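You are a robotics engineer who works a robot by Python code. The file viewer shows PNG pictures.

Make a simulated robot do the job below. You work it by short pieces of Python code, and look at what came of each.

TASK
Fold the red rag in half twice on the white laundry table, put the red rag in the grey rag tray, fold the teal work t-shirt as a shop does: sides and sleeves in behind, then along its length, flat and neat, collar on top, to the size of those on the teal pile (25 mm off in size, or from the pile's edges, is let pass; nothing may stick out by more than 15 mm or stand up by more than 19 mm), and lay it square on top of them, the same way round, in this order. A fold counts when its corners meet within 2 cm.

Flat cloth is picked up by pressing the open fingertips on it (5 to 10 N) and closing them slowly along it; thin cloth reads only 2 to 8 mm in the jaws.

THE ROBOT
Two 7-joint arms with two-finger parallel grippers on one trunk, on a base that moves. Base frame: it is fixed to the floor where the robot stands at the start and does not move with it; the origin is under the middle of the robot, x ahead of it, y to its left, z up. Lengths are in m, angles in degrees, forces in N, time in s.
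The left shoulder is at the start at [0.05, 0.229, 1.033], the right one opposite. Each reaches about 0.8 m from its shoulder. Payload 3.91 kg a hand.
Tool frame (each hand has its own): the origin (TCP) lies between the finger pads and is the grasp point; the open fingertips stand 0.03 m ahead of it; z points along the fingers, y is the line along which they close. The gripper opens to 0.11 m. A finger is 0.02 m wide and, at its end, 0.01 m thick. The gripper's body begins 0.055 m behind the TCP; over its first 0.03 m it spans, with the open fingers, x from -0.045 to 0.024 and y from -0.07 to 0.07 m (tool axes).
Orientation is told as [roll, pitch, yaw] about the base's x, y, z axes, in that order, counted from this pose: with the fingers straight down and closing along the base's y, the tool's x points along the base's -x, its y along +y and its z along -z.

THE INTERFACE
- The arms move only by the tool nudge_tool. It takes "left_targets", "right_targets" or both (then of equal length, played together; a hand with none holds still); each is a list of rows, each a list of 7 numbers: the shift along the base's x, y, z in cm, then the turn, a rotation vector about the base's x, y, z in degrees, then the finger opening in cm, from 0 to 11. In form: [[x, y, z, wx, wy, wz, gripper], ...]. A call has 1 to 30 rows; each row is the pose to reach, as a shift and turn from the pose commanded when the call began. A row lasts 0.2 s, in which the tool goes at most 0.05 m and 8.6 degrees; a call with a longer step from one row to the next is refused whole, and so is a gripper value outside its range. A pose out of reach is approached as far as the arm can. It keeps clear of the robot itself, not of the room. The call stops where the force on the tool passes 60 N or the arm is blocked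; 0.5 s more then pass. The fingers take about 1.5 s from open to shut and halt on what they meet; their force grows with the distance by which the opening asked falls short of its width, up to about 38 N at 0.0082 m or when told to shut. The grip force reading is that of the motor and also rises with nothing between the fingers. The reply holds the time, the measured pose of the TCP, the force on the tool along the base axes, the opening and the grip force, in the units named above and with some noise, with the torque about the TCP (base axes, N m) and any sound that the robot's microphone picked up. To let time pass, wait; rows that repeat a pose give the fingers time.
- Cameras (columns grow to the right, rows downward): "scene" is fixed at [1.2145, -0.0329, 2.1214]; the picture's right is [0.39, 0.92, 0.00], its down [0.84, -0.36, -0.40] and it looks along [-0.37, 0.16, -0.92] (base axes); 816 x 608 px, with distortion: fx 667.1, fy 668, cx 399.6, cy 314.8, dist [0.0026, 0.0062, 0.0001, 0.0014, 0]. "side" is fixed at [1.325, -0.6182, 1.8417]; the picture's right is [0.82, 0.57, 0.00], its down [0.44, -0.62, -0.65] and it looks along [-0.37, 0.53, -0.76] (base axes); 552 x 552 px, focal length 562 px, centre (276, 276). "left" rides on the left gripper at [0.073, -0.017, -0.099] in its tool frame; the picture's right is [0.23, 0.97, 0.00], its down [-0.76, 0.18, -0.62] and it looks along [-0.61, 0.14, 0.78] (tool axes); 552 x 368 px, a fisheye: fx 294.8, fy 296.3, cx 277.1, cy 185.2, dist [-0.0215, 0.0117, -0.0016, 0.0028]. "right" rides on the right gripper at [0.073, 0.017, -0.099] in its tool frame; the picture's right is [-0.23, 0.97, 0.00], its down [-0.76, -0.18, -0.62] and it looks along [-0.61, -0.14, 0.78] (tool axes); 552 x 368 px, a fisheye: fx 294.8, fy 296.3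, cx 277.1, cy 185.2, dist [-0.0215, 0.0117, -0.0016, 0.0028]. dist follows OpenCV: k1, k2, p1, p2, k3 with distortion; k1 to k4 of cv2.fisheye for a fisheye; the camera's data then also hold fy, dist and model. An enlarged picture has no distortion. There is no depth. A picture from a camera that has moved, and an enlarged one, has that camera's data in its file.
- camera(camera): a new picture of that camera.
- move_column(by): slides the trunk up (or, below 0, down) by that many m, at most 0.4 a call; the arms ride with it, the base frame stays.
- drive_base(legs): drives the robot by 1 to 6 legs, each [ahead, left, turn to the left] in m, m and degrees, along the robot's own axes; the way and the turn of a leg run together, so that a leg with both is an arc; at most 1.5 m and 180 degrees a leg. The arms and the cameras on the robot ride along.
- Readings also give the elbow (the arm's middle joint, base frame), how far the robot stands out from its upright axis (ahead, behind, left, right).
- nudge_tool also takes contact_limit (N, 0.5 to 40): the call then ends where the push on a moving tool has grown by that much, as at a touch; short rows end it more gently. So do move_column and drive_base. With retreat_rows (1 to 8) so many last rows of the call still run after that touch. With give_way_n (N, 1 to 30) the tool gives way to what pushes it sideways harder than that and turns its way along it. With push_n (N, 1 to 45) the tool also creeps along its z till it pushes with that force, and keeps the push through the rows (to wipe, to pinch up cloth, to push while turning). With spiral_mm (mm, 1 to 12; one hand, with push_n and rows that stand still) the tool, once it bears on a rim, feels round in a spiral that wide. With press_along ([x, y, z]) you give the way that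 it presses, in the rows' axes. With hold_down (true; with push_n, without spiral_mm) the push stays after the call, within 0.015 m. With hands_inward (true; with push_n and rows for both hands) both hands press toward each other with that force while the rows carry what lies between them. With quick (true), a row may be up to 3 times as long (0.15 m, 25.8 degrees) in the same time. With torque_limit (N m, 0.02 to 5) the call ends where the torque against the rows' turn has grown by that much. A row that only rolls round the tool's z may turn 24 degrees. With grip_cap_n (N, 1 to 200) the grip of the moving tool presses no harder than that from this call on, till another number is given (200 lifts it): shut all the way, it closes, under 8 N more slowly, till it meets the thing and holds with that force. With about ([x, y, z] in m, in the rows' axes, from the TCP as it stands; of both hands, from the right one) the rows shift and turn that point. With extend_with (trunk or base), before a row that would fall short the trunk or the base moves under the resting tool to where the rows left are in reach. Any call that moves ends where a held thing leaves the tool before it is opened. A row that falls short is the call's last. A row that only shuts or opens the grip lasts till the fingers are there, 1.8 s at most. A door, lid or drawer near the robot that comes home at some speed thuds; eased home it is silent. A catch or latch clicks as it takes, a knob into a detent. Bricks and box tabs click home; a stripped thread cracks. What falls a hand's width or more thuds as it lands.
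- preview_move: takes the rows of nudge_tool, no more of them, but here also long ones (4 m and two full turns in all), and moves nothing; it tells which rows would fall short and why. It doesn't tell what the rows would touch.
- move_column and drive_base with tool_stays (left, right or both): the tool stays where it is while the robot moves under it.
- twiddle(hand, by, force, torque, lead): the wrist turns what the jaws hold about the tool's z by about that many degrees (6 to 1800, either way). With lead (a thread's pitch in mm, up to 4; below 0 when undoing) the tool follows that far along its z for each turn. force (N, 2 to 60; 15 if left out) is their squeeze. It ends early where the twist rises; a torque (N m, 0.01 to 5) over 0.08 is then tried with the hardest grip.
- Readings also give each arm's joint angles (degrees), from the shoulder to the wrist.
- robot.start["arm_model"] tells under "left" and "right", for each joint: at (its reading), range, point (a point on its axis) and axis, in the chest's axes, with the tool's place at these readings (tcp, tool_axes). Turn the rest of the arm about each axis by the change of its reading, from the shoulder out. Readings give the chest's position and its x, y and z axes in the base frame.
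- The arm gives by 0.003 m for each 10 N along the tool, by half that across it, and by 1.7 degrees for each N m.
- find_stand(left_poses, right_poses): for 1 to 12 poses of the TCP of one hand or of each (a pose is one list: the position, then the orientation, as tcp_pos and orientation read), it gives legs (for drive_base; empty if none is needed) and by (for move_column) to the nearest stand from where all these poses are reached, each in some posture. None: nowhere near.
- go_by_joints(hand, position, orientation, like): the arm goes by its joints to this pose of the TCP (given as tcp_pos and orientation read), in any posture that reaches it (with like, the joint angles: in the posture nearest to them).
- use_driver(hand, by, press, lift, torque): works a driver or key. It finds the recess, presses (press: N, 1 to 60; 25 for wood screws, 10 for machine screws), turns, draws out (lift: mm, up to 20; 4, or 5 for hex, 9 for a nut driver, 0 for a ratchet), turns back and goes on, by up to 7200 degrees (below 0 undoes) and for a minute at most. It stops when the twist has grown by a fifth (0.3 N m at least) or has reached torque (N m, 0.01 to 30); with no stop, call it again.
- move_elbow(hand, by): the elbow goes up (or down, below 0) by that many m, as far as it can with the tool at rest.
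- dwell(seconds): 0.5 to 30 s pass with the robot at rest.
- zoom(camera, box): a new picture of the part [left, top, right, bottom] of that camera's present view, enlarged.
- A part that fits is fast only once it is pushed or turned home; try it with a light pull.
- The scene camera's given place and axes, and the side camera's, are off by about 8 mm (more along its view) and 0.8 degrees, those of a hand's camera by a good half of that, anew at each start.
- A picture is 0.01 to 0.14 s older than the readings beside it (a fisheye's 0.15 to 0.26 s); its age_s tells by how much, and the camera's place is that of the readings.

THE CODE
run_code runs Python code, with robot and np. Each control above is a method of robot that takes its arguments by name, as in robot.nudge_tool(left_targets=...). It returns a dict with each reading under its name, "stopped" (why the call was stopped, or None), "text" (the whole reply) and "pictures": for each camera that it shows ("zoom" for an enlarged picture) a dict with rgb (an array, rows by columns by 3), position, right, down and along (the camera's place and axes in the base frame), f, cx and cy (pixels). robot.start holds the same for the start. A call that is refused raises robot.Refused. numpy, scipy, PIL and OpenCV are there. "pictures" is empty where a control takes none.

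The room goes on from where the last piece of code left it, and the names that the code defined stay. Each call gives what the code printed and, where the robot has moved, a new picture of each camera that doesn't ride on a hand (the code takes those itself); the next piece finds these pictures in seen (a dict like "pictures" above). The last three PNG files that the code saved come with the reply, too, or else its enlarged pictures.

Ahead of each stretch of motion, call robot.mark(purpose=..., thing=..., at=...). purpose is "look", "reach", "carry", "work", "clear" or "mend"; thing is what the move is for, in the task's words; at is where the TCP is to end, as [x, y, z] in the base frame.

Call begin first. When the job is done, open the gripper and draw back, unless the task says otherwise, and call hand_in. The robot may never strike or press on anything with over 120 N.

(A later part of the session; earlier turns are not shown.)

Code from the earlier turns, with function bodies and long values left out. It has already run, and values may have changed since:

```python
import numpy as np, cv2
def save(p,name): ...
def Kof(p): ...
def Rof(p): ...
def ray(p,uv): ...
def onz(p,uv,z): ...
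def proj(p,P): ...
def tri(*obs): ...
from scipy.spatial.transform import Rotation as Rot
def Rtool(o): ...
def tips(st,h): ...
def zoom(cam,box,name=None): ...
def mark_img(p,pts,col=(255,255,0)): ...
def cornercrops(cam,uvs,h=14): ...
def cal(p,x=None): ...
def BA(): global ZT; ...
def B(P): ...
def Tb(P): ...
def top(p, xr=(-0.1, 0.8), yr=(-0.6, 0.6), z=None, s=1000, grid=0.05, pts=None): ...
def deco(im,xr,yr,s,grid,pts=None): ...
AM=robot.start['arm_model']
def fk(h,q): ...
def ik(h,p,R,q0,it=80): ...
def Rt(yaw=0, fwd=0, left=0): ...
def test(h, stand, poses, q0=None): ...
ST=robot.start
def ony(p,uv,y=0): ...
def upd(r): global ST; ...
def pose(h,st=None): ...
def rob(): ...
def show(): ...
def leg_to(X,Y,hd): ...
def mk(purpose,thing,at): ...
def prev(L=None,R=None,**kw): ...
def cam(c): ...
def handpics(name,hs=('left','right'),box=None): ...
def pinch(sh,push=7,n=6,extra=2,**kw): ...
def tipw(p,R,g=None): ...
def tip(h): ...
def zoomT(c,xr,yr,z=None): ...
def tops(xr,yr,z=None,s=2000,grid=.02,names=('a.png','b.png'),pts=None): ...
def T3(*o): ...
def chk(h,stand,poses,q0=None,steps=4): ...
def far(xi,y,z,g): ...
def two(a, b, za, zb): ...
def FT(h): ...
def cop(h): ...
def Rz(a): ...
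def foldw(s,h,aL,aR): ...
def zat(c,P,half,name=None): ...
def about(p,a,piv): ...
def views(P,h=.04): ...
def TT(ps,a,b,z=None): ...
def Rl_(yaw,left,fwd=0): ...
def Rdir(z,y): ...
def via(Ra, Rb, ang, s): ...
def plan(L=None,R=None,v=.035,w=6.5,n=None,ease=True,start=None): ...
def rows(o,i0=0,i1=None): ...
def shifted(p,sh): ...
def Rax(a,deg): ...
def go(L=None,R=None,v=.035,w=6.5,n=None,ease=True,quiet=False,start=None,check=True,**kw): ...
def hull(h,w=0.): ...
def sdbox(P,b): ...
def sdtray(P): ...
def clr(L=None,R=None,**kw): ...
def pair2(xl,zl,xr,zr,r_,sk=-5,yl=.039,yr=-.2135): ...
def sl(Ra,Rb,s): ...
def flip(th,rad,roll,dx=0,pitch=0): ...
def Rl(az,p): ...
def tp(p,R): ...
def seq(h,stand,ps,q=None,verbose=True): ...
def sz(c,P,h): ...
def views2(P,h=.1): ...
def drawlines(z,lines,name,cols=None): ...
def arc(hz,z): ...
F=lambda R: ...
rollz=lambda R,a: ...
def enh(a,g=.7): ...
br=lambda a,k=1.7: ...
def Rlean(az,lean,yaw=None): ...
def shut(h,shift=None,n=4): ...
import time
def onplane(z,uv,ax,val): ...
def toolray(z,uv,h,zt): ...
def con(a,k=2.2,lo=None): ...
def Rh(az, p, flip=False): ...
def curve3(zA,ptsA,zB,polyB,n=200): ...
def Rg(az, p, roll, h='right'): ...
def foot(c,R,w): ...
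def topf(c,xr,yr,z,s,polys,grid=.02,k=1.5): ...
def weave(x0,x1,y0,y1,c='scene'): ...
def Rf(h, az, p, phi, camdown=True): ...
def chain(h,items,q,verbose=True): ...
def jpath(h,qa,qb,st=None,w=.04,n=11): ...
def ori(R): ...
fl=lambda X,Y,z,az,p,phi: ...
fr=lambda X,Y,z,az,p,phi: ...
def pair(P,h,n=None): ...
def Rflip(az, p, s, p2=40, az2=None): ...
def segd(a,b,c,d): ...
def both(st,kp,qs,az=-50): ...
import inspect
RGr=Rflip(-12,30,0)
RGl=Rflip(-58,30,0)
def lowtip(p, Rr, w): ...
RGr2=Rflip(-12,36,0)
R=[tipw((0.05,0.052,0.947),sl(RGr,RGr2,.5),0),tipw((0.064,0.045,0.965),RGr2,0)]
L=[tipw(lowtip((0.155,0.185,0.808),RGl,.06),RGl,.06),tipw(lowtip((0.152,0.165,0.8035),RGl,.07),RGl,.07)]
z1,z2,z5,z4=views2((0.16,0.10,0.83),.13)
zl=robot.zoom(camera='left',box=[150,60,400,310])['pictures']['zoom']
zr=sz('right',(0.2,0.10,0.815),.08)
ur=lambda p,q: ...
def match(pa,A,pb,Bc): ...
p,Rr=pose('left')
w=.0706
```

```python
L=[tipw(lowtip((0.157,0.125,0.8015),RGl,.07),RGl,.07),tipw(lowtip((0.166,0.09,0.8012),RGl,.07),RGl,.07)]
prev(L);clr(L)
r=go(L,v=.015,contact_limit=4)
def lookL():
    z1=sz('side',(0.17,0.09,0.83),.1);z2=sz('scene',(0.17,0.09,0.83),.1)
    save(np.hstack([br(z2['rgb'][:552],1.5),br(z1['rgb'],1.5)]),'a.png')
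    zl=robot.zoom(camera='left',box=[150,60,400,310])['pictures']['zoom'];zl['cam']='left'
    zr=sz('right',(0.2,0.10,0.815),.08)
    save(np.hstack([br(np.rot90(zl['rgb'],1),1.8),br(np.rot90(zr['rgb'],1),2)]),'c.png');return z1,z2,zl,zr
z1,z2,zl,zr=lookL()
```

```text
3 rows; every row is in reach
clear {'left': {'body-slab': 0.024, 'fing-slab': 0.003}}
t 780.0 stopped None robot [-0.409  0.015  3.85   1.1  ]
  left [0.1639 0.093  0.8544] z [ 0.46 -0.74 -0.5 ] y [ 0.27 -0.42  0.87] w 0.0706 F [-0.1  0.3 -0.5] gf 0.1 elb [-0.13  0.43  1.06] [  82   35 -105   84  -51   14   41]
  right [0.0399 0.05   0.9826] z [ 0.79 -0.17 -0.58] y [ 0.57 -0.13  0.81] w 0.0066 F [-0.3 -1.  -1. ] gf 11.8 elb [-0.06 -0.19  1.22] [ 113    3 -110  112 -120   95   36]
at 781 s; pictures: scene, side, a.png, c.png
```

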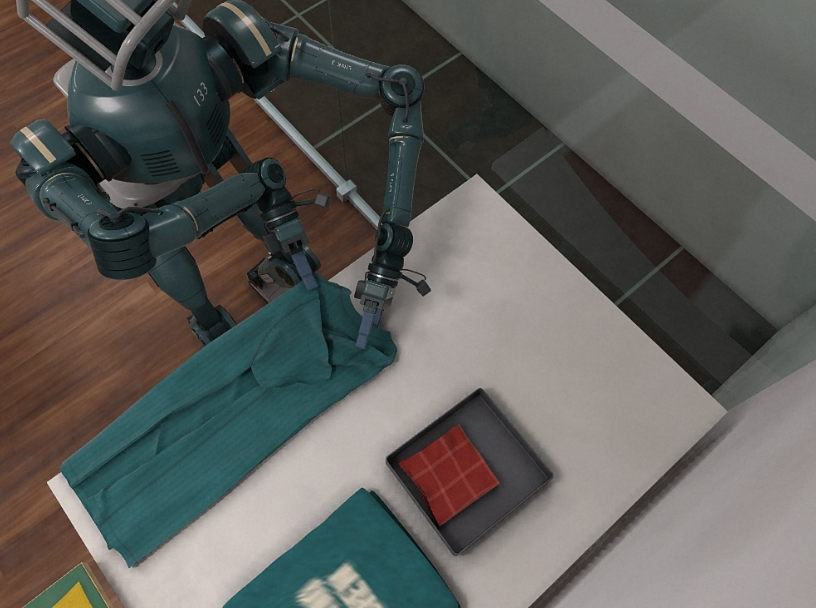

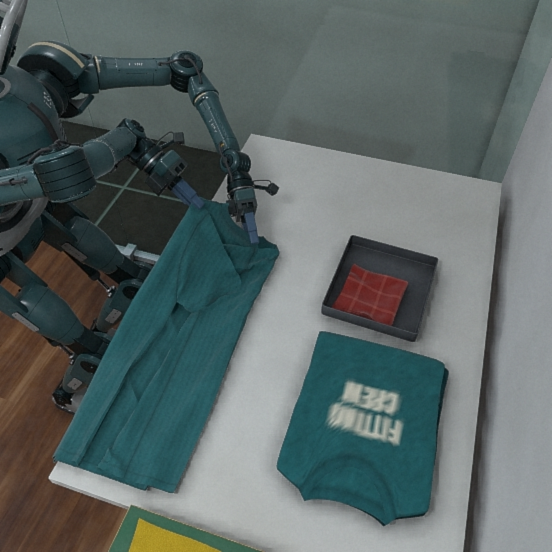

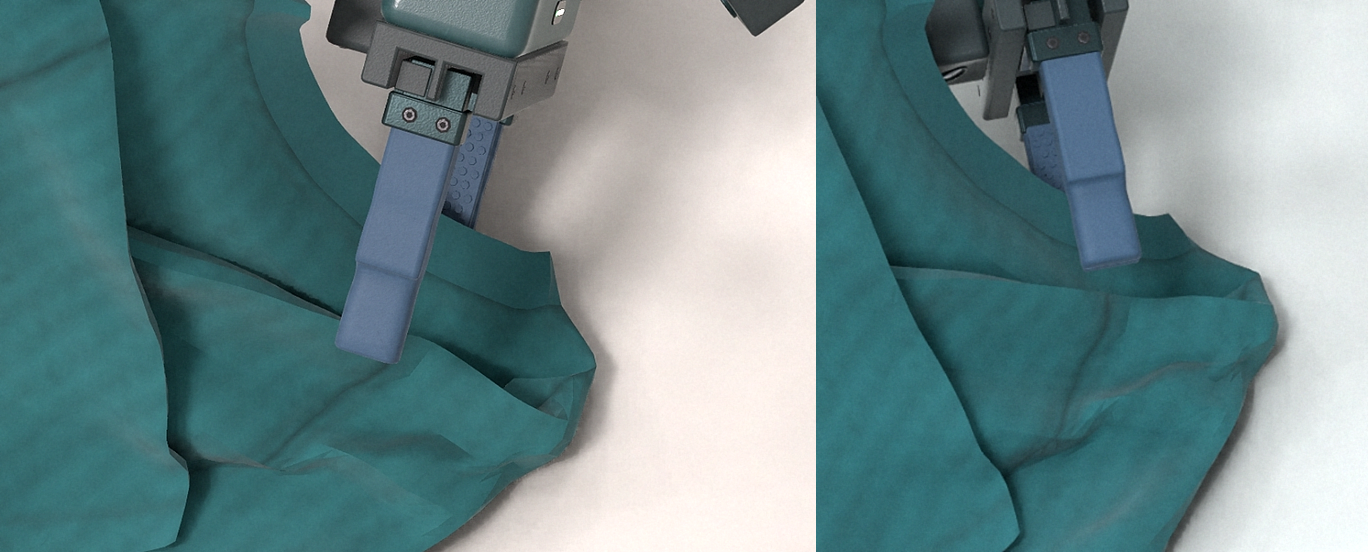

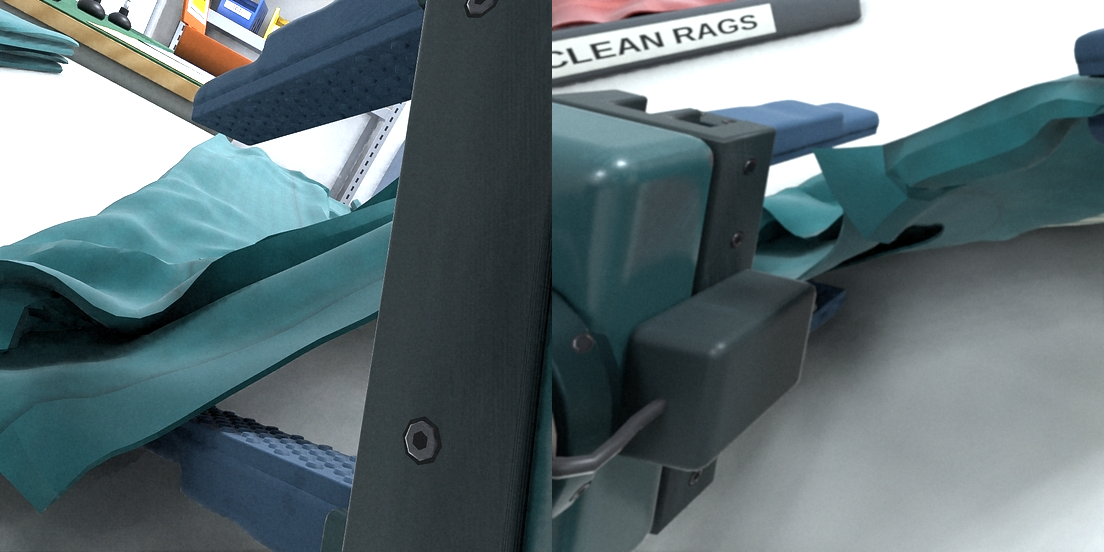

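```python
L=[tipw(lowtip((0.176,0.074,0.8015),RGl,.07),RGl,.07),tipw(lowtip((0.197,0.069,0.803),RGl,.07),RGl,.07)]
prev(L)
r=go(L,v=.008,contact_limit=4)
z1,z2,zl,zr=lookL()
```

```text
2 rows; every row is in reach
t 782.9 stopped None robot [-0.409  0.015  3.85   1.1  ]
  left [0.1952 0.0714 0.8574] z [ 0.46 -0.74 -0.5 ] y [ 0.27 -0.42  0.87] w 0.0706 F [-0.4  0.2 -0.3] gf 0.0 elb [-0.11  0.39  1.05] [  80   28 -102   75  -50   17   40]
  right [0.0399 0.0501 0.9827] z [ 0.79 -0.17 -0.58] y [ 0.57 -0.13  0.81] w 0.0066 F [-0.1 -0.9 -0.9] gf 12.1 elb [-0.06 -0.19  1.22] [ 113    3 -110  112 -120   95   36]
at 783 s; pictures: scene, side, a.png, c.png
```

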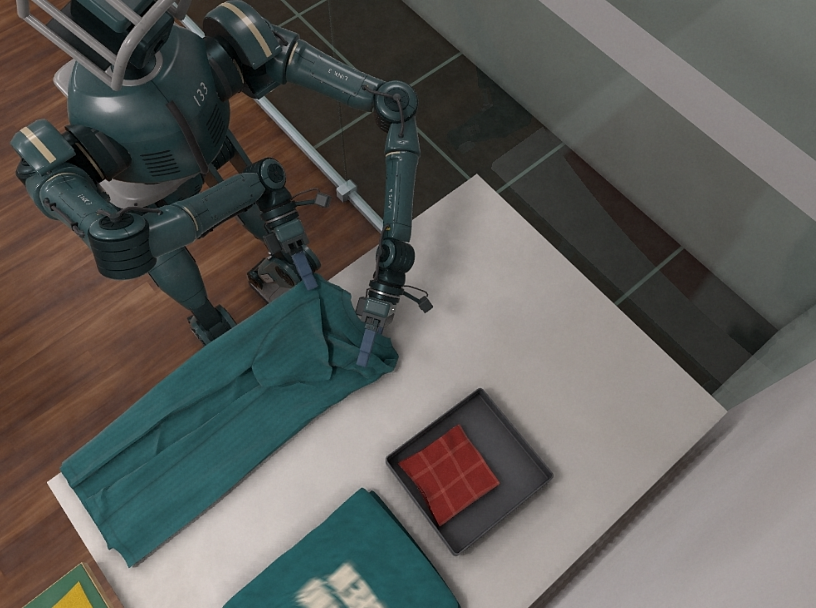

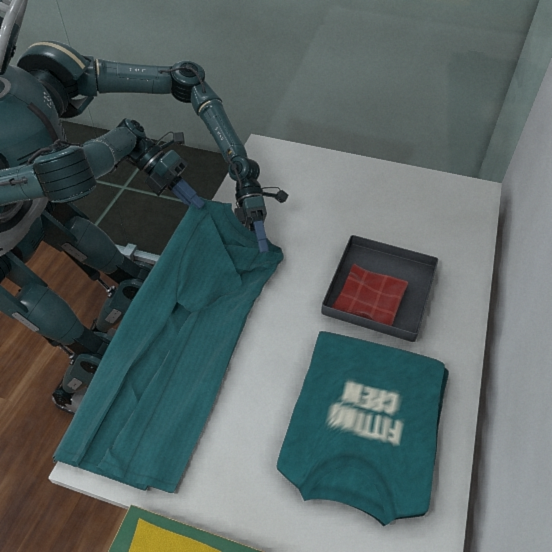

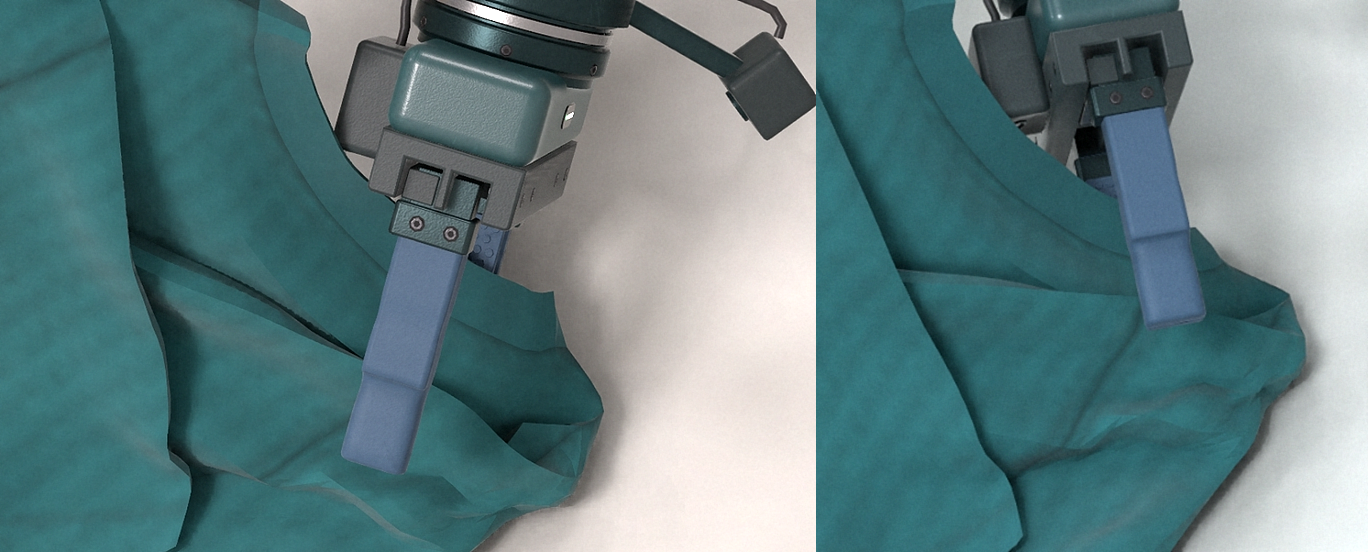

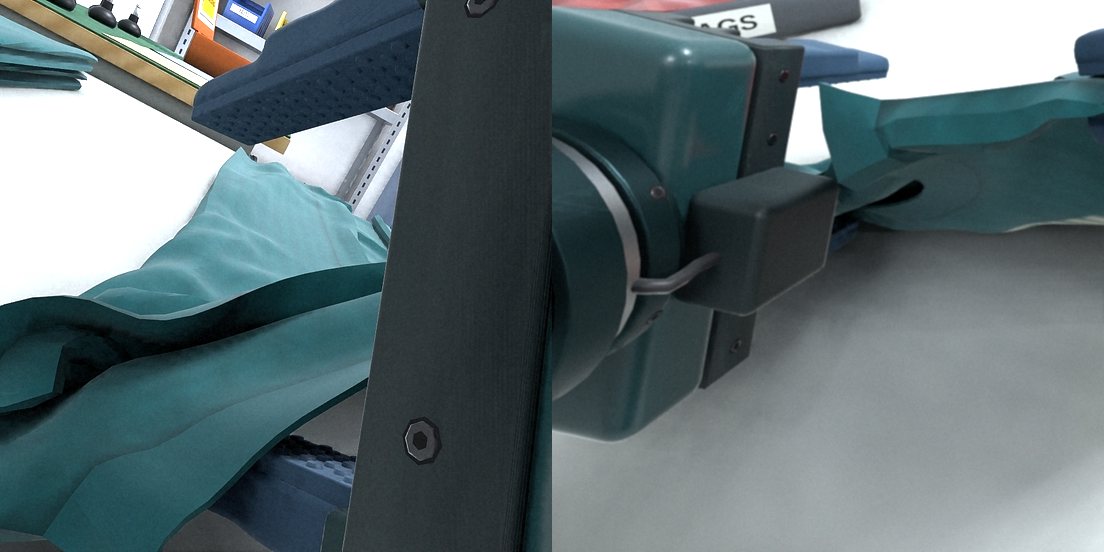

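```python
s=lambda u,v:(u-816,v)
print('far peak',T3((z1,s(1193,228)),(z2,(553,292))))
print('far HPS',T3((z1,s(1224,262)),(z2,(564,347))))
print('far corner',T3((z1,s(1289,294)),(z2,(602,404))))
print('near peak',T3((z1,s(957,2)),(z2,(305,18))))
p,Rr=pose('left');w=.0706
def foot_(h,dy,zs=(0.03,-0.03),off=(0,0,0)):
    p,Rr=pose(h);return [p+Rr@[sx,dy,z_]+np.array(off) for sx,z_ in((-.01,zs[1]),(-.01,zs[0]),(.01,zs[0]),(.01,zs[1]))]
fl=foot_('left',-w/2,off=(0,.006,0));print(np.round(fl,3))
save(topf('scene',(0.08,0.29),(-0.08,0.18),0.825,3000,[fl,foot_('left',0,off=(0,.006,0))]),'a.png')
save(topf('side',(0.08,0.29),(-0.08,0.18),0.825,3000,[fl,foot_('left',0,off=(0,.006,0))]),'b.png')
```

```text
far peak (array([0.1948, 0.1311, 0.8222]), array([0.0003, 0.0003]))
far HPS (array([0.2102, 0.1227, 0.8171]), array([0.0008, 0.0008]))
far corner (array([0.2339, 0.121 , 0.8107]), array([0.0011, 0.0011]))
near peak (array([0.1175, 0.0987, 0.9438]), array([0.0043, 0.0043]))
[[0.164 0.109 0.842]
 [0.191 0.065 0.812]
 [0.208 0.076 0.812]
 [0.181 0.12  0.842]]
at 783 s; pictures: a.png, b.png
```

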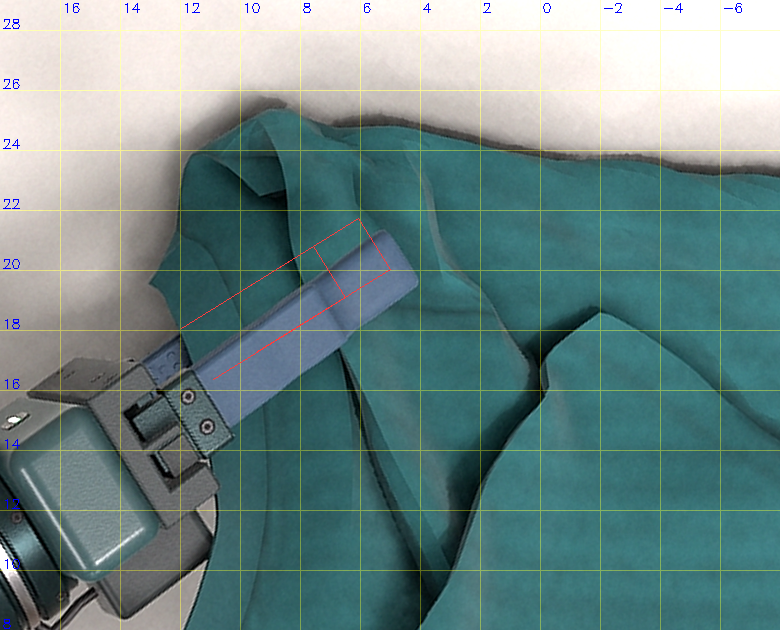

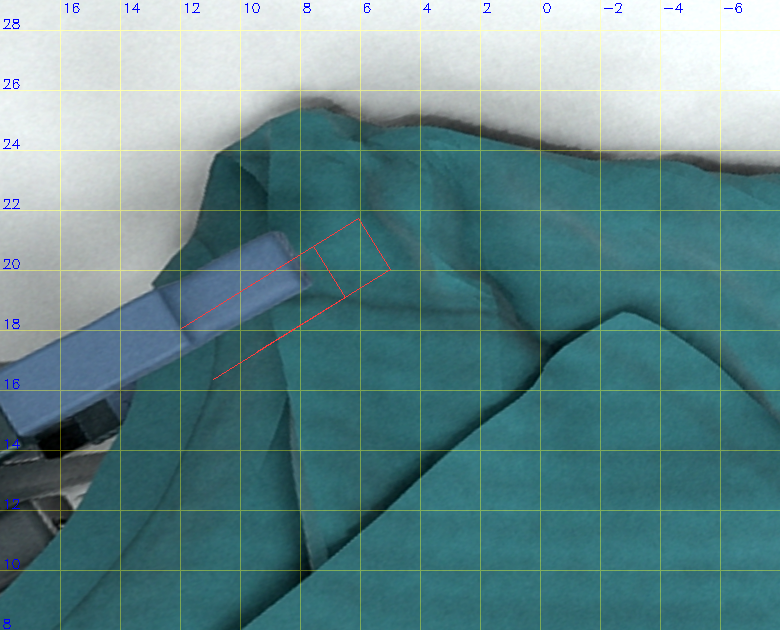

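```python
L=[tipw(lowtip((0.211,0.055,0.805),RGl,.07),RGl,.07)]
R=[tipw((0.052,0.05,0.963),RGr2,0)]
prev(L,R)
r=go(L,R,n=5)
z1,z2,zl,zr=lookL()
fl=foot_('left',-.0353,off=(0,.006,0))
save(topf('scene',(0.08,0.29),(-0.08,0.18),0.825,3000,[fl]),'b.png')
```

```text
1 rows; every row is in reach
t 784.5 stopped None robot [-0.409  0.015  3.85   1.1  ]
  left [0.2095 0.0578 0.8589] z [ 0.46 -0.73 -0.5 ] y [ 0.26 -0.42  0.87] w 0.0706 F [-0.6  0.1 -0.3] gf 0.1 elb [-0.1   0.38  1.04] [  80   25 -100   70  -49   19   39]
  right [0.0285 0.0552 0.9803] z [ 0.79 -0.17 -0.59] y [ 0.58 -0.12  0.81] w 0.0066 F [ 0.4 -1.2 -0.9] gf 11.9 elb [-0.06 -0.18  1.22] [ 113    1 -110  112 -119   96   37]
at 785 s; pictures: scene, side, a.png, c.png, b.png
```

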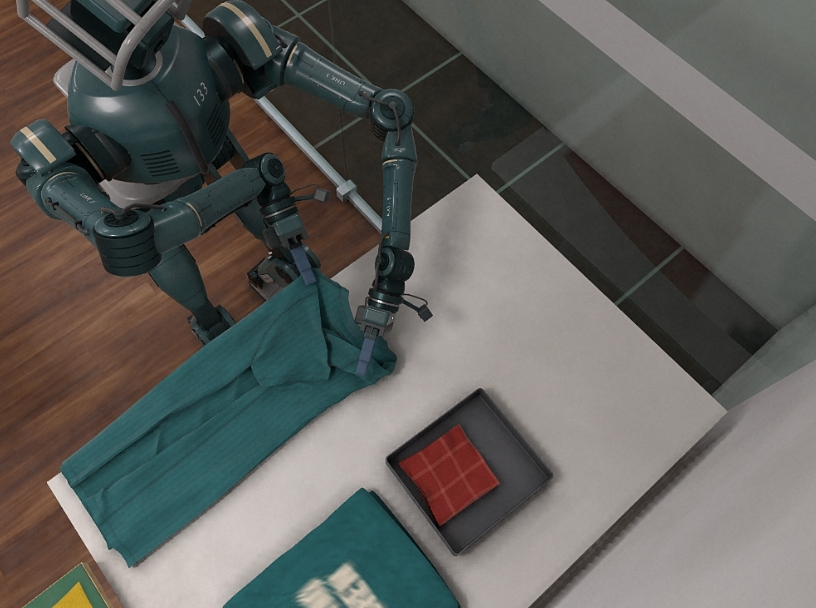

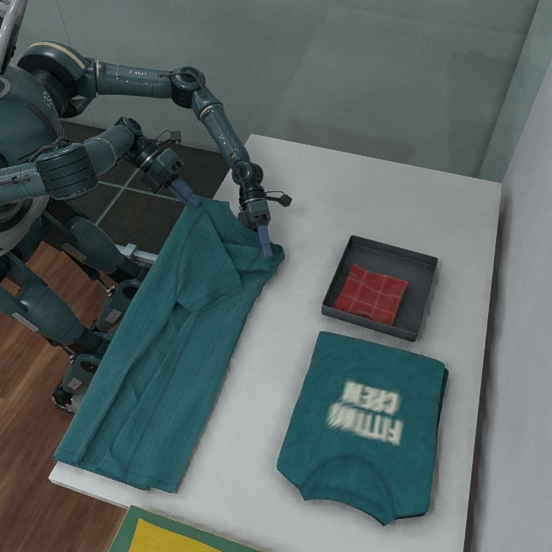

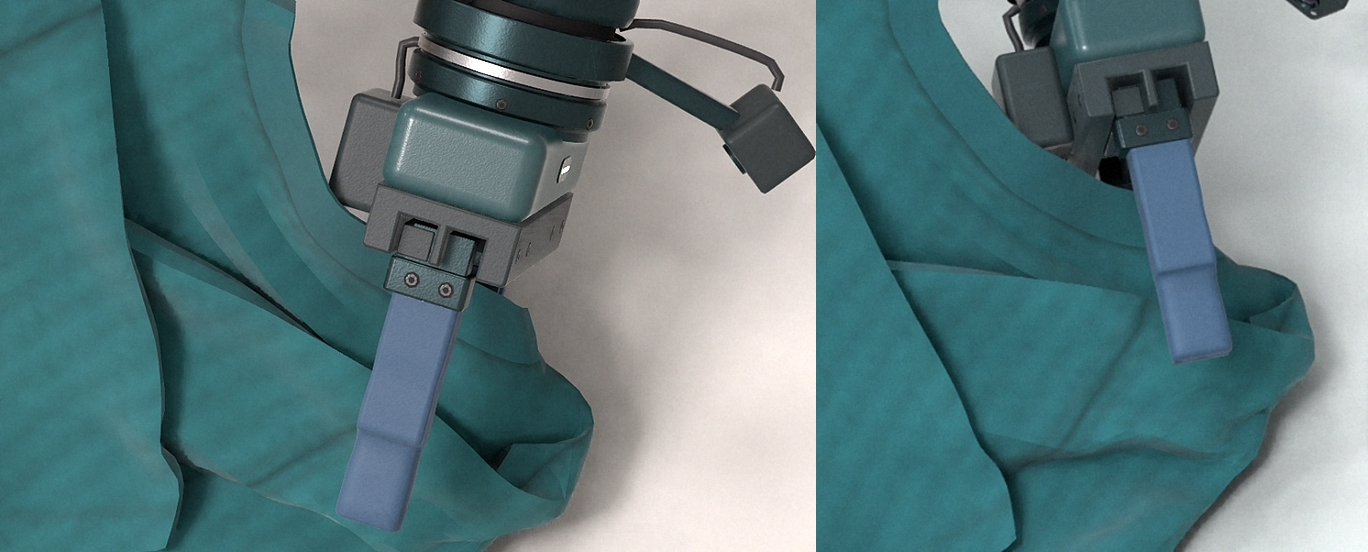

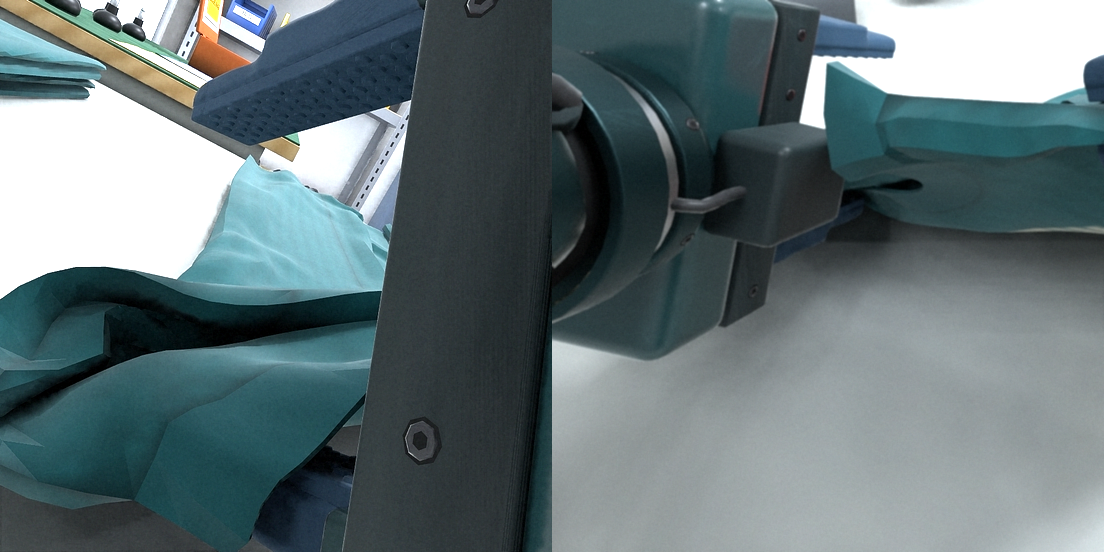

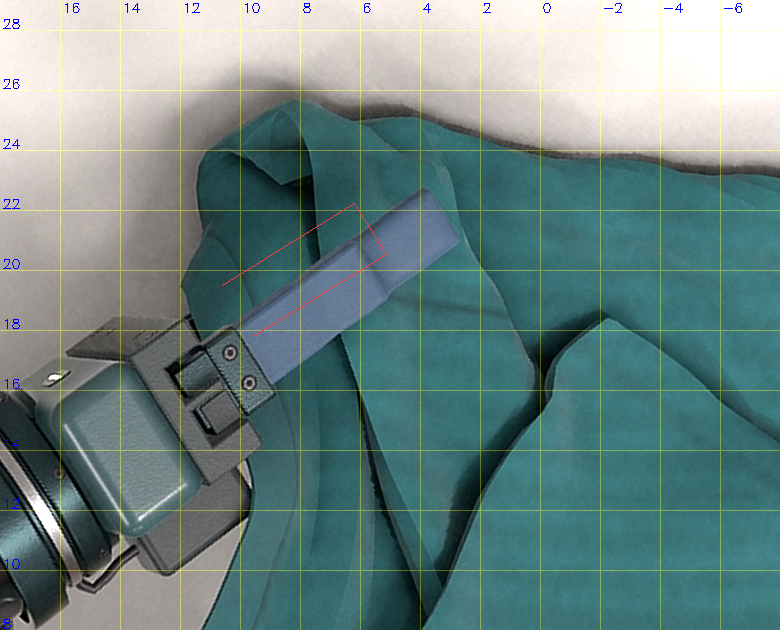

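```python
t=tip('left');print(t)
r=go(L=[tipw(t+[-.004,.007,-.002],RGl,0)],R=[tipw((0.052,0.05,0.958),RGr2,0)],n=7,quiet=True)
r=go(L=[(None,None,0)],n=2)
z1,z2,zl,zr=lookL()
save(topf('scene',(0.0,0.29),(-0.16,0.18),0.835,2400,[]),'b.png');print(tip('left'),tip('right'))
```

```text
[0.2232 0.0358 0.8439]
t 792.3 stopped None robot [-0.409  0.015  3.85   1.1  ]
  left [0.2056 0.0653 0.8571] z [ 0.46 -0.73 -0.5 ] y [ 0.26 -0.43  0.87] w 0.0063 F [-0.1  0.1 -0.6] gf 7.6 elb [-0.11  0.38  1.04] [  80   26 -101   72  -50   18   39]
  right [0.0284 0.0552 0.976 ] z [ 0.79 -0.16 -0.59] y [ 0.58 -0.12  0.8 ] w 0.0066 F [-0.2 -0.9 -0.9] gf 11.4 elb [-0.06 -0.18  1.21] [ 112    1 -110  112 -120   96   38]
[0.2195 0.0434 0.8421] [0.052  0.0504 0.9582]
at 792 s; pictures: scene, side, a.png, c.png, b.png
```

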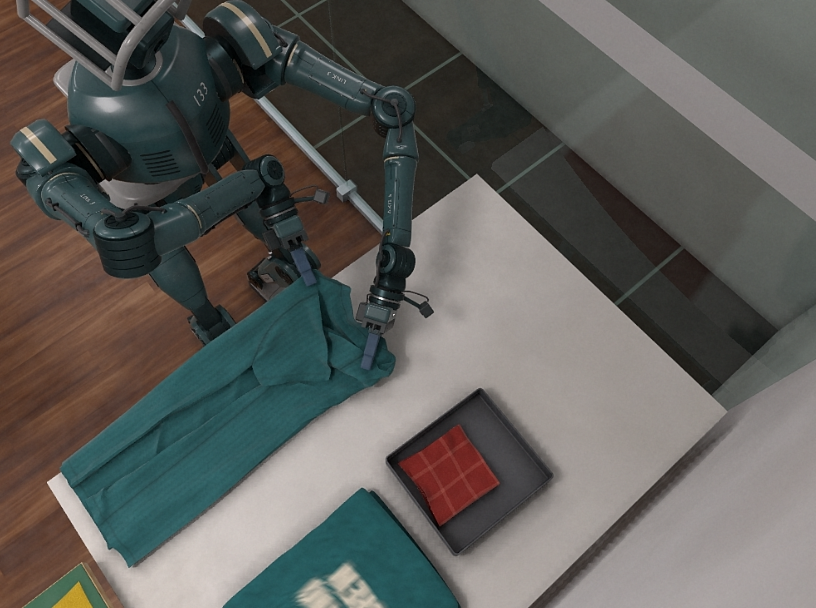

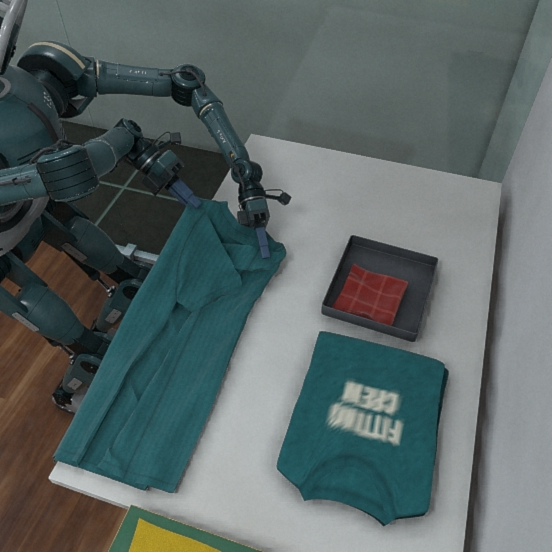

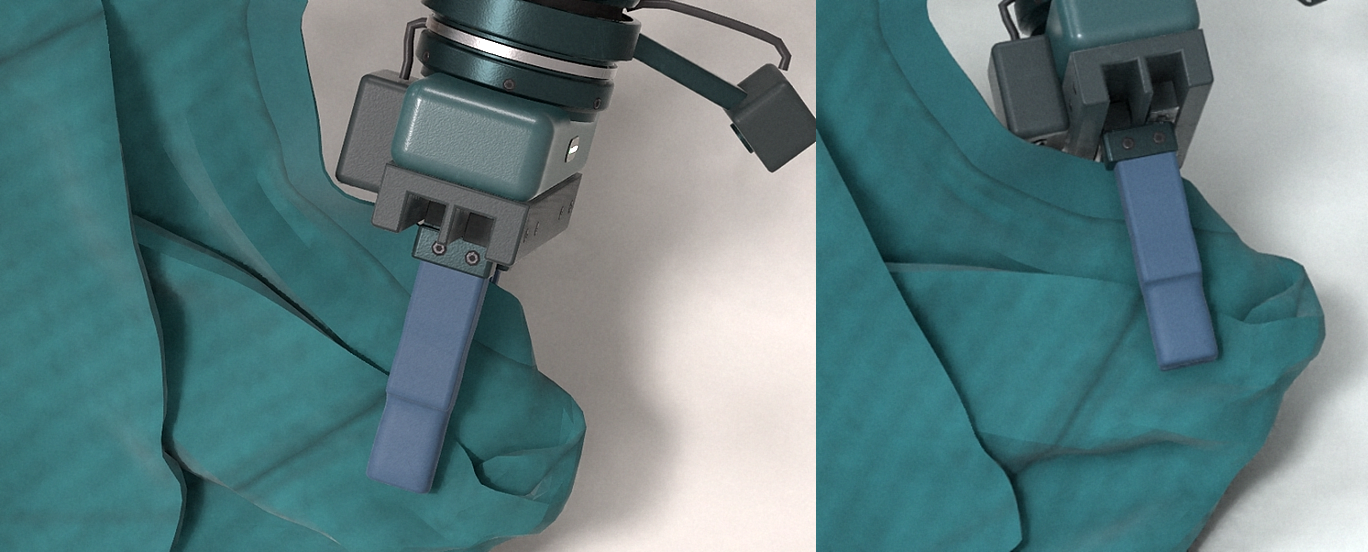

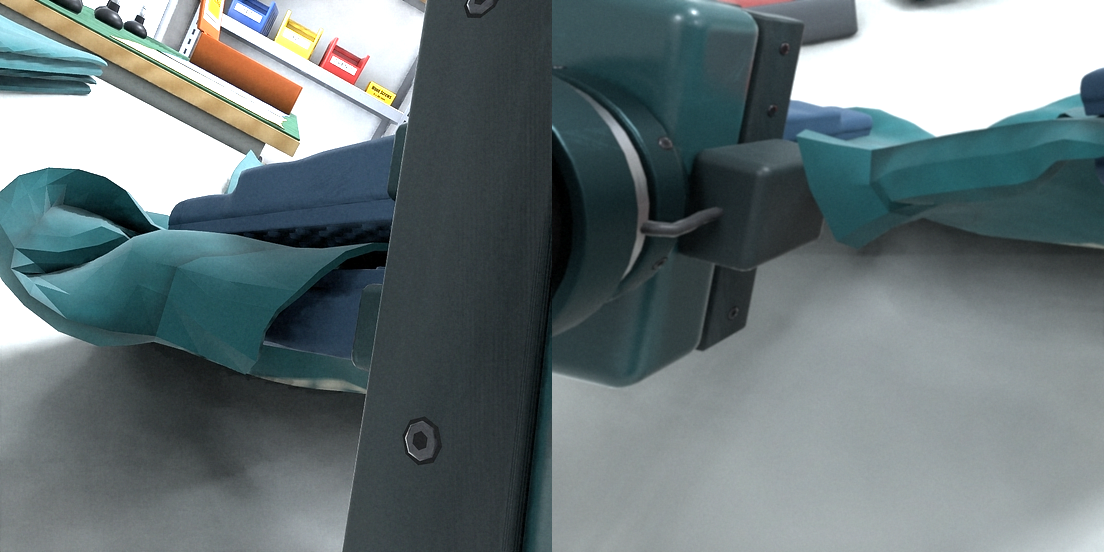

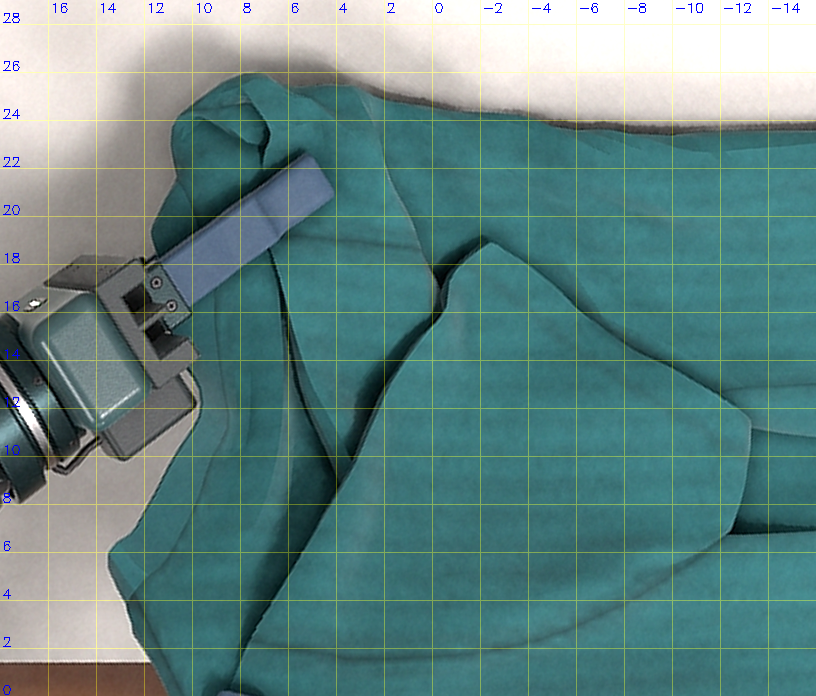

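```python
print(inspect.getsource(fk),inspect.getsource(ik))
print(AM['left']['range'],AM['right']['range'])
AZ={'left':-58,'right':-12};XT={'left':.219,'right':-.001};DV={'left':.023,'right':0}
def flp(h,Y,hh,s,ang):
    # Y,hh: line of the right tip; ang: direction in which the cloth leaves the grip (0: to -Y, 90 down, 180 to +Y)
    a=np.radians(ang);p=np.array([XT[h],Y-DV[h]*np.cos(a),ZT+hh-DV[h]*np.sin(a)])
    return p,Rflip(AZ[h],30 if h=='left' else 33,s,p2=38)
def chk2(items,qs=None):
    qs=qs or {h:np.array(ST[h+'_joint angles'],float) for h in AZ}
    for st,kp in items:
        out=[];pts=[];Rs=Rot.from_euler('z',st[2],degrees=True).as_matrix();o=np.array([st[0],st[1],st[3]])
        for h in AZ:
            e,m,qs[h],el=chk(h,st,[tp(*flp(h,*kp))],q0=qs[h],steps=5);P,_,pp,_=fk(h,qs[h]);pts.append([pp[3],pp[5],P]);out.append(f"{h[0]} e{e:.3f} m{m:.0f} {qs[h].round().astype(int)} el{el[0].round(2)}")
        d=min(segd(pts[0][i],pts[0][i+1],pts[1][j],pts[1][j+1]) for i in(0,1) for j in(0,1))
        print(st,kp,' | '.join(out),'d',round(d,3))
    return qs
s0=(-.409,.015,3.85,1.1)
chk2([(s0,(.06,.17,.2,55)),(s0,(.045,.26,.4,75)),(s0,(-.0,.275,.45,80)),(s0,(-.1,.285,.5,90)),(s0,(-.2,.215,.55,100))])
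print()
for hd,X,Yb,zc in ((3.85,-.409,-.2,1.1),(3.85,-.409,-.3,1.1),(-10,-.409,-.3,1.1),(3.85,-.409,-.4,1.1)):
    s1=(X,Yb,hd,zc)
    chk2([(s0,(.06,.17,.2,55)),(s0,(.045,.26,.4,75)),((-.409,-.13,3.85,1.1),(-.1,.275,.5,90)),(s1,(-.1,.285,.5,90)),(s1,(-.2,.215,.55,100)),(s1,(-.3,.125,.7,120)),(s1,(-.38,.05,.9,140)),(s1,(-.39,.035,1,150))]);print()
```

```text
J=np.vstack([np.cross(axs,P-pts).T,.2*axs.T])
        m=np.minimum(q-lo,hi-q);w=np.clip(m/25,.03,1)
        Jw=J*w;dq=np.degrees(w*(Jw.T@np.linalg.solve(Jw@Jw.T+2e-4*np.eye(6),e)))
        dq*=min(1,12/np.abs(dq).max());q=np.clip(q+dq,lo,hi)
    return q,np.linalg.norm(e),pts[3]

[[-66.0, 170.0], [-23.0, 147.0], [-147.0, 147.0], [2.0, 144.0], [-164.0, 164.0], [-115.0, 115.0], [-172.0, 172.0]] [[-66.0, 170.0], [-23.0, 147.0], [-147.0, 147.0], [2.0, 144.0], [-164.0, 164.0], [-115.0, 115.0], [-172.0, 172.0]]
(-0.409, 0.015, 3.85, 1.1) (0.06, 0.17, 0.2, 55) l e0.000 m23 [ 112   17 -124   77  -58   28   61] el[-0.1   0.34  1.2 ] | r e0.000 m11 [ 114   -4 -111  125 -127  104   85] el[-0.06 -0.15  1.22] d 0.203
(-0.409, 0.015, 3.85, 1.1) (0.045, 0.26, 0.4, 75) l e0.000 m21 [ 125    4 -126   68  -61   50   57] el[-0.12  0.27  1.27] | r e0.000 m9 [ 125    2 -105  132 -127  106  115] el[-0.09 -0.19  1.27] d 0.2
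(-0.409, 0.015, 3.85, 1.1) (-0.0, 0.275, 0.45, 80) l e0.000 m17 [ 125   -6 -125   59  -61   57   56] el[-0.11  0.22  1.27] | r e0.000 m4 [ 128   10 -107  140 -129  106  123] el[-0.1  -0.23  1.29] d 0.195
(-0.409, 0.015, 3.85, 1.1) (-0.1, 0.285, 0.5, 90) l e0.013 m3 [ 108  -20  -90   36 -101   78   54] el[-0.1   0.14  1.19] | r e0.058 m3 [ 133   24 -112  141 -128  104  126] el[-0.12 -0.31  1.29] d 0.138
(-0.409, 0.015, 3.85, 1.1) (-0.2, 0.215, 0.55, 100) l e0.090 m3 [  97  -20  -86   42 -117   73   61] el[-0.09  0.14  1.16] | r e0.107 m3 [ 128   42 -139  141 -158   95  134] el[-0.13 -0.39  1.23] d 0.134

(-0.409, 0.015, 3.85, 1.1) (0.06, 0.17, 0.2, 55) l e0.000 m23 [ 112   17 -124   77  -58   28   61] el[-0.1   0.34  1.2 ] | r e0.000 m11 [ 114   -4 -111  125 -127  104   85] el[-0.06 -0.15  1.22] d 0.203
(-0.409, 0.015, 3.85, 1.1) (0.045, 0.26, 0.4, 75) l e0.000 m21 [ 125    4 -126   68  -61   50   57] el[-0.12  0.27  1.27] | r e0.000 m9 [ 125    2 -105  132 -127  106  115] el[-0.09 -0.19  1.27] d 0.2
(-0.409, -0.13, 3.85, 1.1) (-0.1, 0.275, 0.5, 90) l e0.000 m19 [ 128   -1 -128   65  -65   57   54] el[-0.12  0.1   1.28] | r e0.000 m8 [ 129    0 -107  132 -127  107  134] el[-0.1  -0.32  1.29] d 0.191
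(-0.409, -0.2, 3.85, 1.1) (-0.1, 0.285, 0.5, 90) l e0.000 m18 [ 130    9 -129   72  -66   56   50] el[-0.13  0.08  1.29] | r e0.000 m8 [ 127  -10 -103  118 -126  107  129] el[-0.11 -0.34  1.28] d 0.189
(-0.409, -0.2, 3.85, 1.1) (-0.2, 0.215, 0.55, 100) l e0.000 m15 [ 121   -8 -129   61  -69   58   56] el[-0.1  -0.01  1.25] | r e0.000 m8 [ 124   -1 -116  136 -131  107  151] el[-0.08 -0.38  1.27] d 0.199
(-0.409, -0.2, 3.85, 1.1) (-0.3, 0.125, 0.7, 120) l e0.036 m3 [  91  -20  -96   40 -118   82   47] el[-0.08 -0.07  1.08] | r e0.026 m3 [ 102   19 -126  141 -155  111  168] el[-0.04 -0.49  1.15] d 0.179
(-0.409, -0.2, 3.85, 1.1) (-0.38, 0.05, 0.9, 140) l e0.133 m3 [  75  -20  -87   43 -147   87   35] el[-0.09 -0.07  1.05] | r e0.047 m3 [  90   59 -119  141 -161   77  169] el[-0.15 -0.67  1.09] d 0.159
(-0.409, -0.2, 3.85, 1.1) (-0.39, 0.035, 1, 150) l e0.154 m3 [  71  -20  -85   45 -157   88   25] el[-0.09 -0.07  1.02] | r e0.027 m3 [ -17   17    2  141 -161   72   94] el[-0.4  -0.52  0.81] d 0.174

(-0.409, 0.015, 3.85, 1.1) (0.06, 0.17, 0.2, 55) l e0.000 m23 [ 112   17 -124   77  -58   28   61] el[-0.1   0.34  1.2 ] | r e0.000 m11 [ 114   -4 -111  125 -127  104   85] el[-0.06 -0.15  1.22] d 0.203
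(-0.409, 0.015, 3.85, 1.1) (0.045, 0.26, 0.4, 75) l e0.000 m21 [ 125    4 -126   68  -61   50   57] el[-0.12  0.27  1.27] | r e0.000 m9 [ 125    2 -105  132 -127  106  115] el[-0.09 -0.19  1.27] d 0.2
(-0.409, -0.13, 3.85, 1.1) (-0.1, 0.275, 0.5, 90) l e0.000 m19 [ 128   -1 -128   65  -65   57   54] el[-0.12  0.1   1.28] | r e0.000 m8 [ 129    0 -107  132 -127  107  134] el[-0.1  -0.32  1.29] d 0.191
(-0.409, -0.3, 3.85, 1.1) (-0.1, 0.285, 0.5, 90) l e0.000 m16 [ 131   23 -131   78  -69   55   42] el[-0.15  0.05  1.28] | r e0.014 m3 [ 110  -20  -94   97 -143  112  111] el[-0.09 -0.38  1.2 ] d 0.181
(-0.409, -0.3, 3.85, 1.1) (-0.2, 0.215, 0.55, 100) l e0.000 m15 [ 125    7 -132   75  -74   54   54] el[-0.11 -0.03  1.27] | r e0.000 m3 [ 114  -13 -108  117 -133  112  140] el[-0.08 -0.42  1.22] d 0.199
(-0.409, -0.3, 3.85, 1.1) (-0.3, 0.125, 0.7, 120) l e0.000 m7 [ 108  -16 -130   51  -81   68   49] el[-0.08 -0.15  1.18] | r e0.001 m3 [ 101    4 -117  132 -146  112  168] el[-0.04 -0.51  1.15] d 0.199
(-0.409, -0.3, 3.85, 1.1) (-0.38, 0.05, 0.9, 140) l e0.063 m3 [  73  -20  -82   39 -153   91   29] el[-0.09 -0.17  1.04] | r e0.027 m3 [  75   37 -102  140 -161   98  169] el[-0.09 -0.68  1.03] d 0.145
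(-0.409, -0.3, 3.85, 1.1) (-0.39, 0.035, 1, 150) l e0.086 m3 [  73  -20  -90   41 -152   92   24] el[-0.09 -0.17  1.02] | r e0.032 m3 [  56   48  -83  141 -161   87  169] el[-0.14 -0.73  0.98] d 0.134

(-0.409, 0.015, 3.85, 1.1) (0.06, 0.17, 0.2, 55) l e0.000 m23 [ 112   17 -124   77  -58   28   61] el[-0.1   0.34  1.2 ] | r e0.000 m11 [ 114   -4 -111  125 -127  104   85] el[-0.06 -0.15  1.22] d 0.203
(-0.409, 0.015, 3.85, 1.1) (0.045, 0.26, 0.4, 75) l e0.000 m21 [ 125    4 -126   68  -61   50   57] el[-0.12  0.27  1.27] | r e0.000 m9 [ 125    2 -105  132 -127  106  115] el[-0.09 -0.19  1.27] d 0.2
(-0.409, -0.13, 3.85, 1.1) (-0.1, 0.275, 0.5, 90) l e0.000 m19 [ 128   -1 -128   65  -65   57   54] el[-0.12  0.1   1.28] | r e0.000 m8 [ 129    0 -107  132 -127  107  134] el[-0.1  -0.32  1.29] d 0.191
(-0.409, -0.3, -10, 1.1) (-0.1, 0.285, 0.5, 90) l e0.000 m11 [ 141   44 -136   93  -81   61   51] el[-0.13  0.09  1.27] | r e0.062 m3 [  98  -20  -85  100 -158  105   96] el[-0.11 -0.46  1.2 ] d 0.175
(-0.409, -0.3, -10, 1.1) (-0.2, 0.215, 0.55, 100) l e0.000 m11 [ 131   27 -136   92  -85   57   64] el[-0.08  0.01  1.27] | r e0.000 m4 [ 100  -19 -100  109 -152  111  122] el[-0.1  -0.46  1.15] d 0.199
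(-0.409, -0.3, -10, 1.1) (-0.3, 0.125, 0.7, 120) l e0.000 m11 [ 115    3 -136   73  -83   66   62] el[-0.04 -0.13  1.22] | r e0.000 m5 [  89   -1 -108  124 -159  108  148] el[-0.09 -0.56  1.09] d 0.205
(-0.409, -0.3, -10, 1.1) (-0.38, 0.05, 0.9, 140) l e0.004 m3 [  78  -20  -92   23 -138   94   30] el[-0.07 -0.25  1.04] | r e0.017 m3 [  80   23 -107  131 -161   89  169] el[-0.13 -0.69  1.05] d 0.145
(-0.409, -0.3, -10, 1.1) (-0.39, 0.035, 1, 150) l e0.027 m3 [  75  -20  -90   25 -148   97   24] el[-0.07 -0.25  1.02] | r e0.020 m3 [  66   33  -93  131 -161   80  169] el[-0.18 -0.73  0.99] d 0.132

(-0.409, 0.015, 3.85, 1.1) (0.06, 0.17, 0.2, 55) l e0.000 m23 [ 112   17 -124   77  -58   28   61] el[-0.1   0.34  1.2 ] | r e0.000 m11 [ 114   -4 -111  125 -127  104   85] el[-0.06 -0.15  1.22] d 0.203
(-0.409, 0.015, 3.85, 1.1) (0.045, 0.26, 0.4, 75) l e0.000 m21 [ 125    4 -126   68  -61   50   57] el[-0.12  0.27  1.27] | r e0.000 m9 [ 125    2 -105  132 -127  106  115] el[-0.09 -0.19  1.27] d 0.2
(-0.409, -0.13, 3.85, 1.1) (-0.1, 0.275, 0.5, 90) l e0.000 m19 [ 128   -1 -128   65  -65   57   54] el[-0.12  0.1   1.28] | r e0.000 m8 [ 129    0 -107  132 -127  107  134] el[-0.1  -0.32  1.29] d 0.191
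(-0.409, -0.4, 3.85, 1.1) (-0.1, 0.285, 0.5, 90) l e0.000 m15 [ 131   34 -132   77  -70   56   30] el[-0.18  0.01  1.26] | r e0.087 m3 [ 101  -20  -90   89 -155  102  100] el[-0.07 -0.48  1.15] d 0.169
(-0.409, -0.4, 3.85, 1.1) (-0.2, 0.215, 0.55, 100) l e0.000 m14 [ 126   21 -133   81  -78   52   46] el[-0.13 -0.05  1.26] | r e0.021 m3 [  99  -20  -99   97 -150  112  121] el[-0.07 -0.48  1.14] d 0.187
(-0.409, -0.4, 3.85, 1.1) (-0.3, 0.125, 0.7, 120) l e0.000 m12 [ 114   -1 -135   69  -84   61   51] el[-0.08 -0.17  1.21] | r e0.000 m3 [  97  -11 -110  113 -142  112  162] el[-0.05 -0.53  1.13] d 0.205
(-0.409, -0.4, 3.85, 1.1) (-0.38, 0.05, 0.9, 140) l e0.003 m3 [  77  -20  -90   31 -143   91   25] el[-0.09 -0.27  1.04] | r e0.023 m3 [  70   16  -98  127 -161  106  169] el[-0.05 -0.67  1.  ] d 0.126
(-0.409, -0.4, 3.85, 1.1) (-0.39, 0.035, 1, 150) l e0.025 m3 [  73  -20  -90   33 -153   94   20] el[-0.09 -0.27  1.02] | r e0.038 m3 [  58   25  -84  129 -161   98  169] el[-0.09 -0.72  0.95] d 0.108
at 792 s; pictures: none, as the robot has not moved
```

```python
def flp(h,Y,hh,s,ang):
    a=np.radians(ang);p=np.array([XT[h],Y-DV[h]*np.cos(a),ZT+hh-DV[h]*np.sin(a)])
    if not np.isscalar(s): s=s[0 if h=='left' else 1]
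    return p,Rflip(AZ[h],30 if h=='left' else 33,s,p2=38 if h=='left' else 20)
def score(items,qs):
    qs=dict(qs);E=0;M=99;D=9;log=[]
    for st,kp in items:
        pts=[]
        for h in AZ:
            e,m,qs[h],el=chk(h,st,[tp(*flp(h,*kp))],q0=qs[h],steps=3);P,_,pp,_=fk(h,qs[h]);pts.append([pp[3],pp[5],P]);E=max(E,e);M=min(M,m);log.append(round(m))
        D=min(D,min(segd(pts[0][i],pts[0][i+1],pts[1][j],pts[1][j+1]) for i in(0,1) for j in(0,1)))
        if E>.004: break
    return E,M,D,log,qs
q00={h:np.array(ST[h+'_joint angles'],float) for h in AZ}
_,_,_,_,q1=score([(s0,(.06,.17,.2,55)),(s0,(.045,.26,(.4,.35),75))],q00)
desc=[(-.1,.285,(.5,.45),90),(-.2,.215,(.55,.55),100),(-.3,.125,(.68,.65),120),(-.39,.04,(.85,.75),145)]
res=[];t0=time.time()
for hd in (5,-10,-25,-40):
  for X in (-.41,-.48,-.55):
    for Yb in (-.1,-.2,-.3,-.4):
      for zc in (1.0,1.1,1.2):
        s1=(X,Yb,hd,zc);sm=tuple((np.array(s0)+s1)/2)
        E,M,D,log,_=score([(sm,(-.03,.275,(.45,.4),85))]+[(s1,k) for k in desc],q1)
        if E<=.004: res.append((round(M,1),round(D,3),s1,log))
for r_ in sorted(res,reverse=True)[:20]: print(r_)
print(time.time()-t0)
```

```text
3.078968048095703
at 792 s; pictures: none, as the robot has not moved
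```

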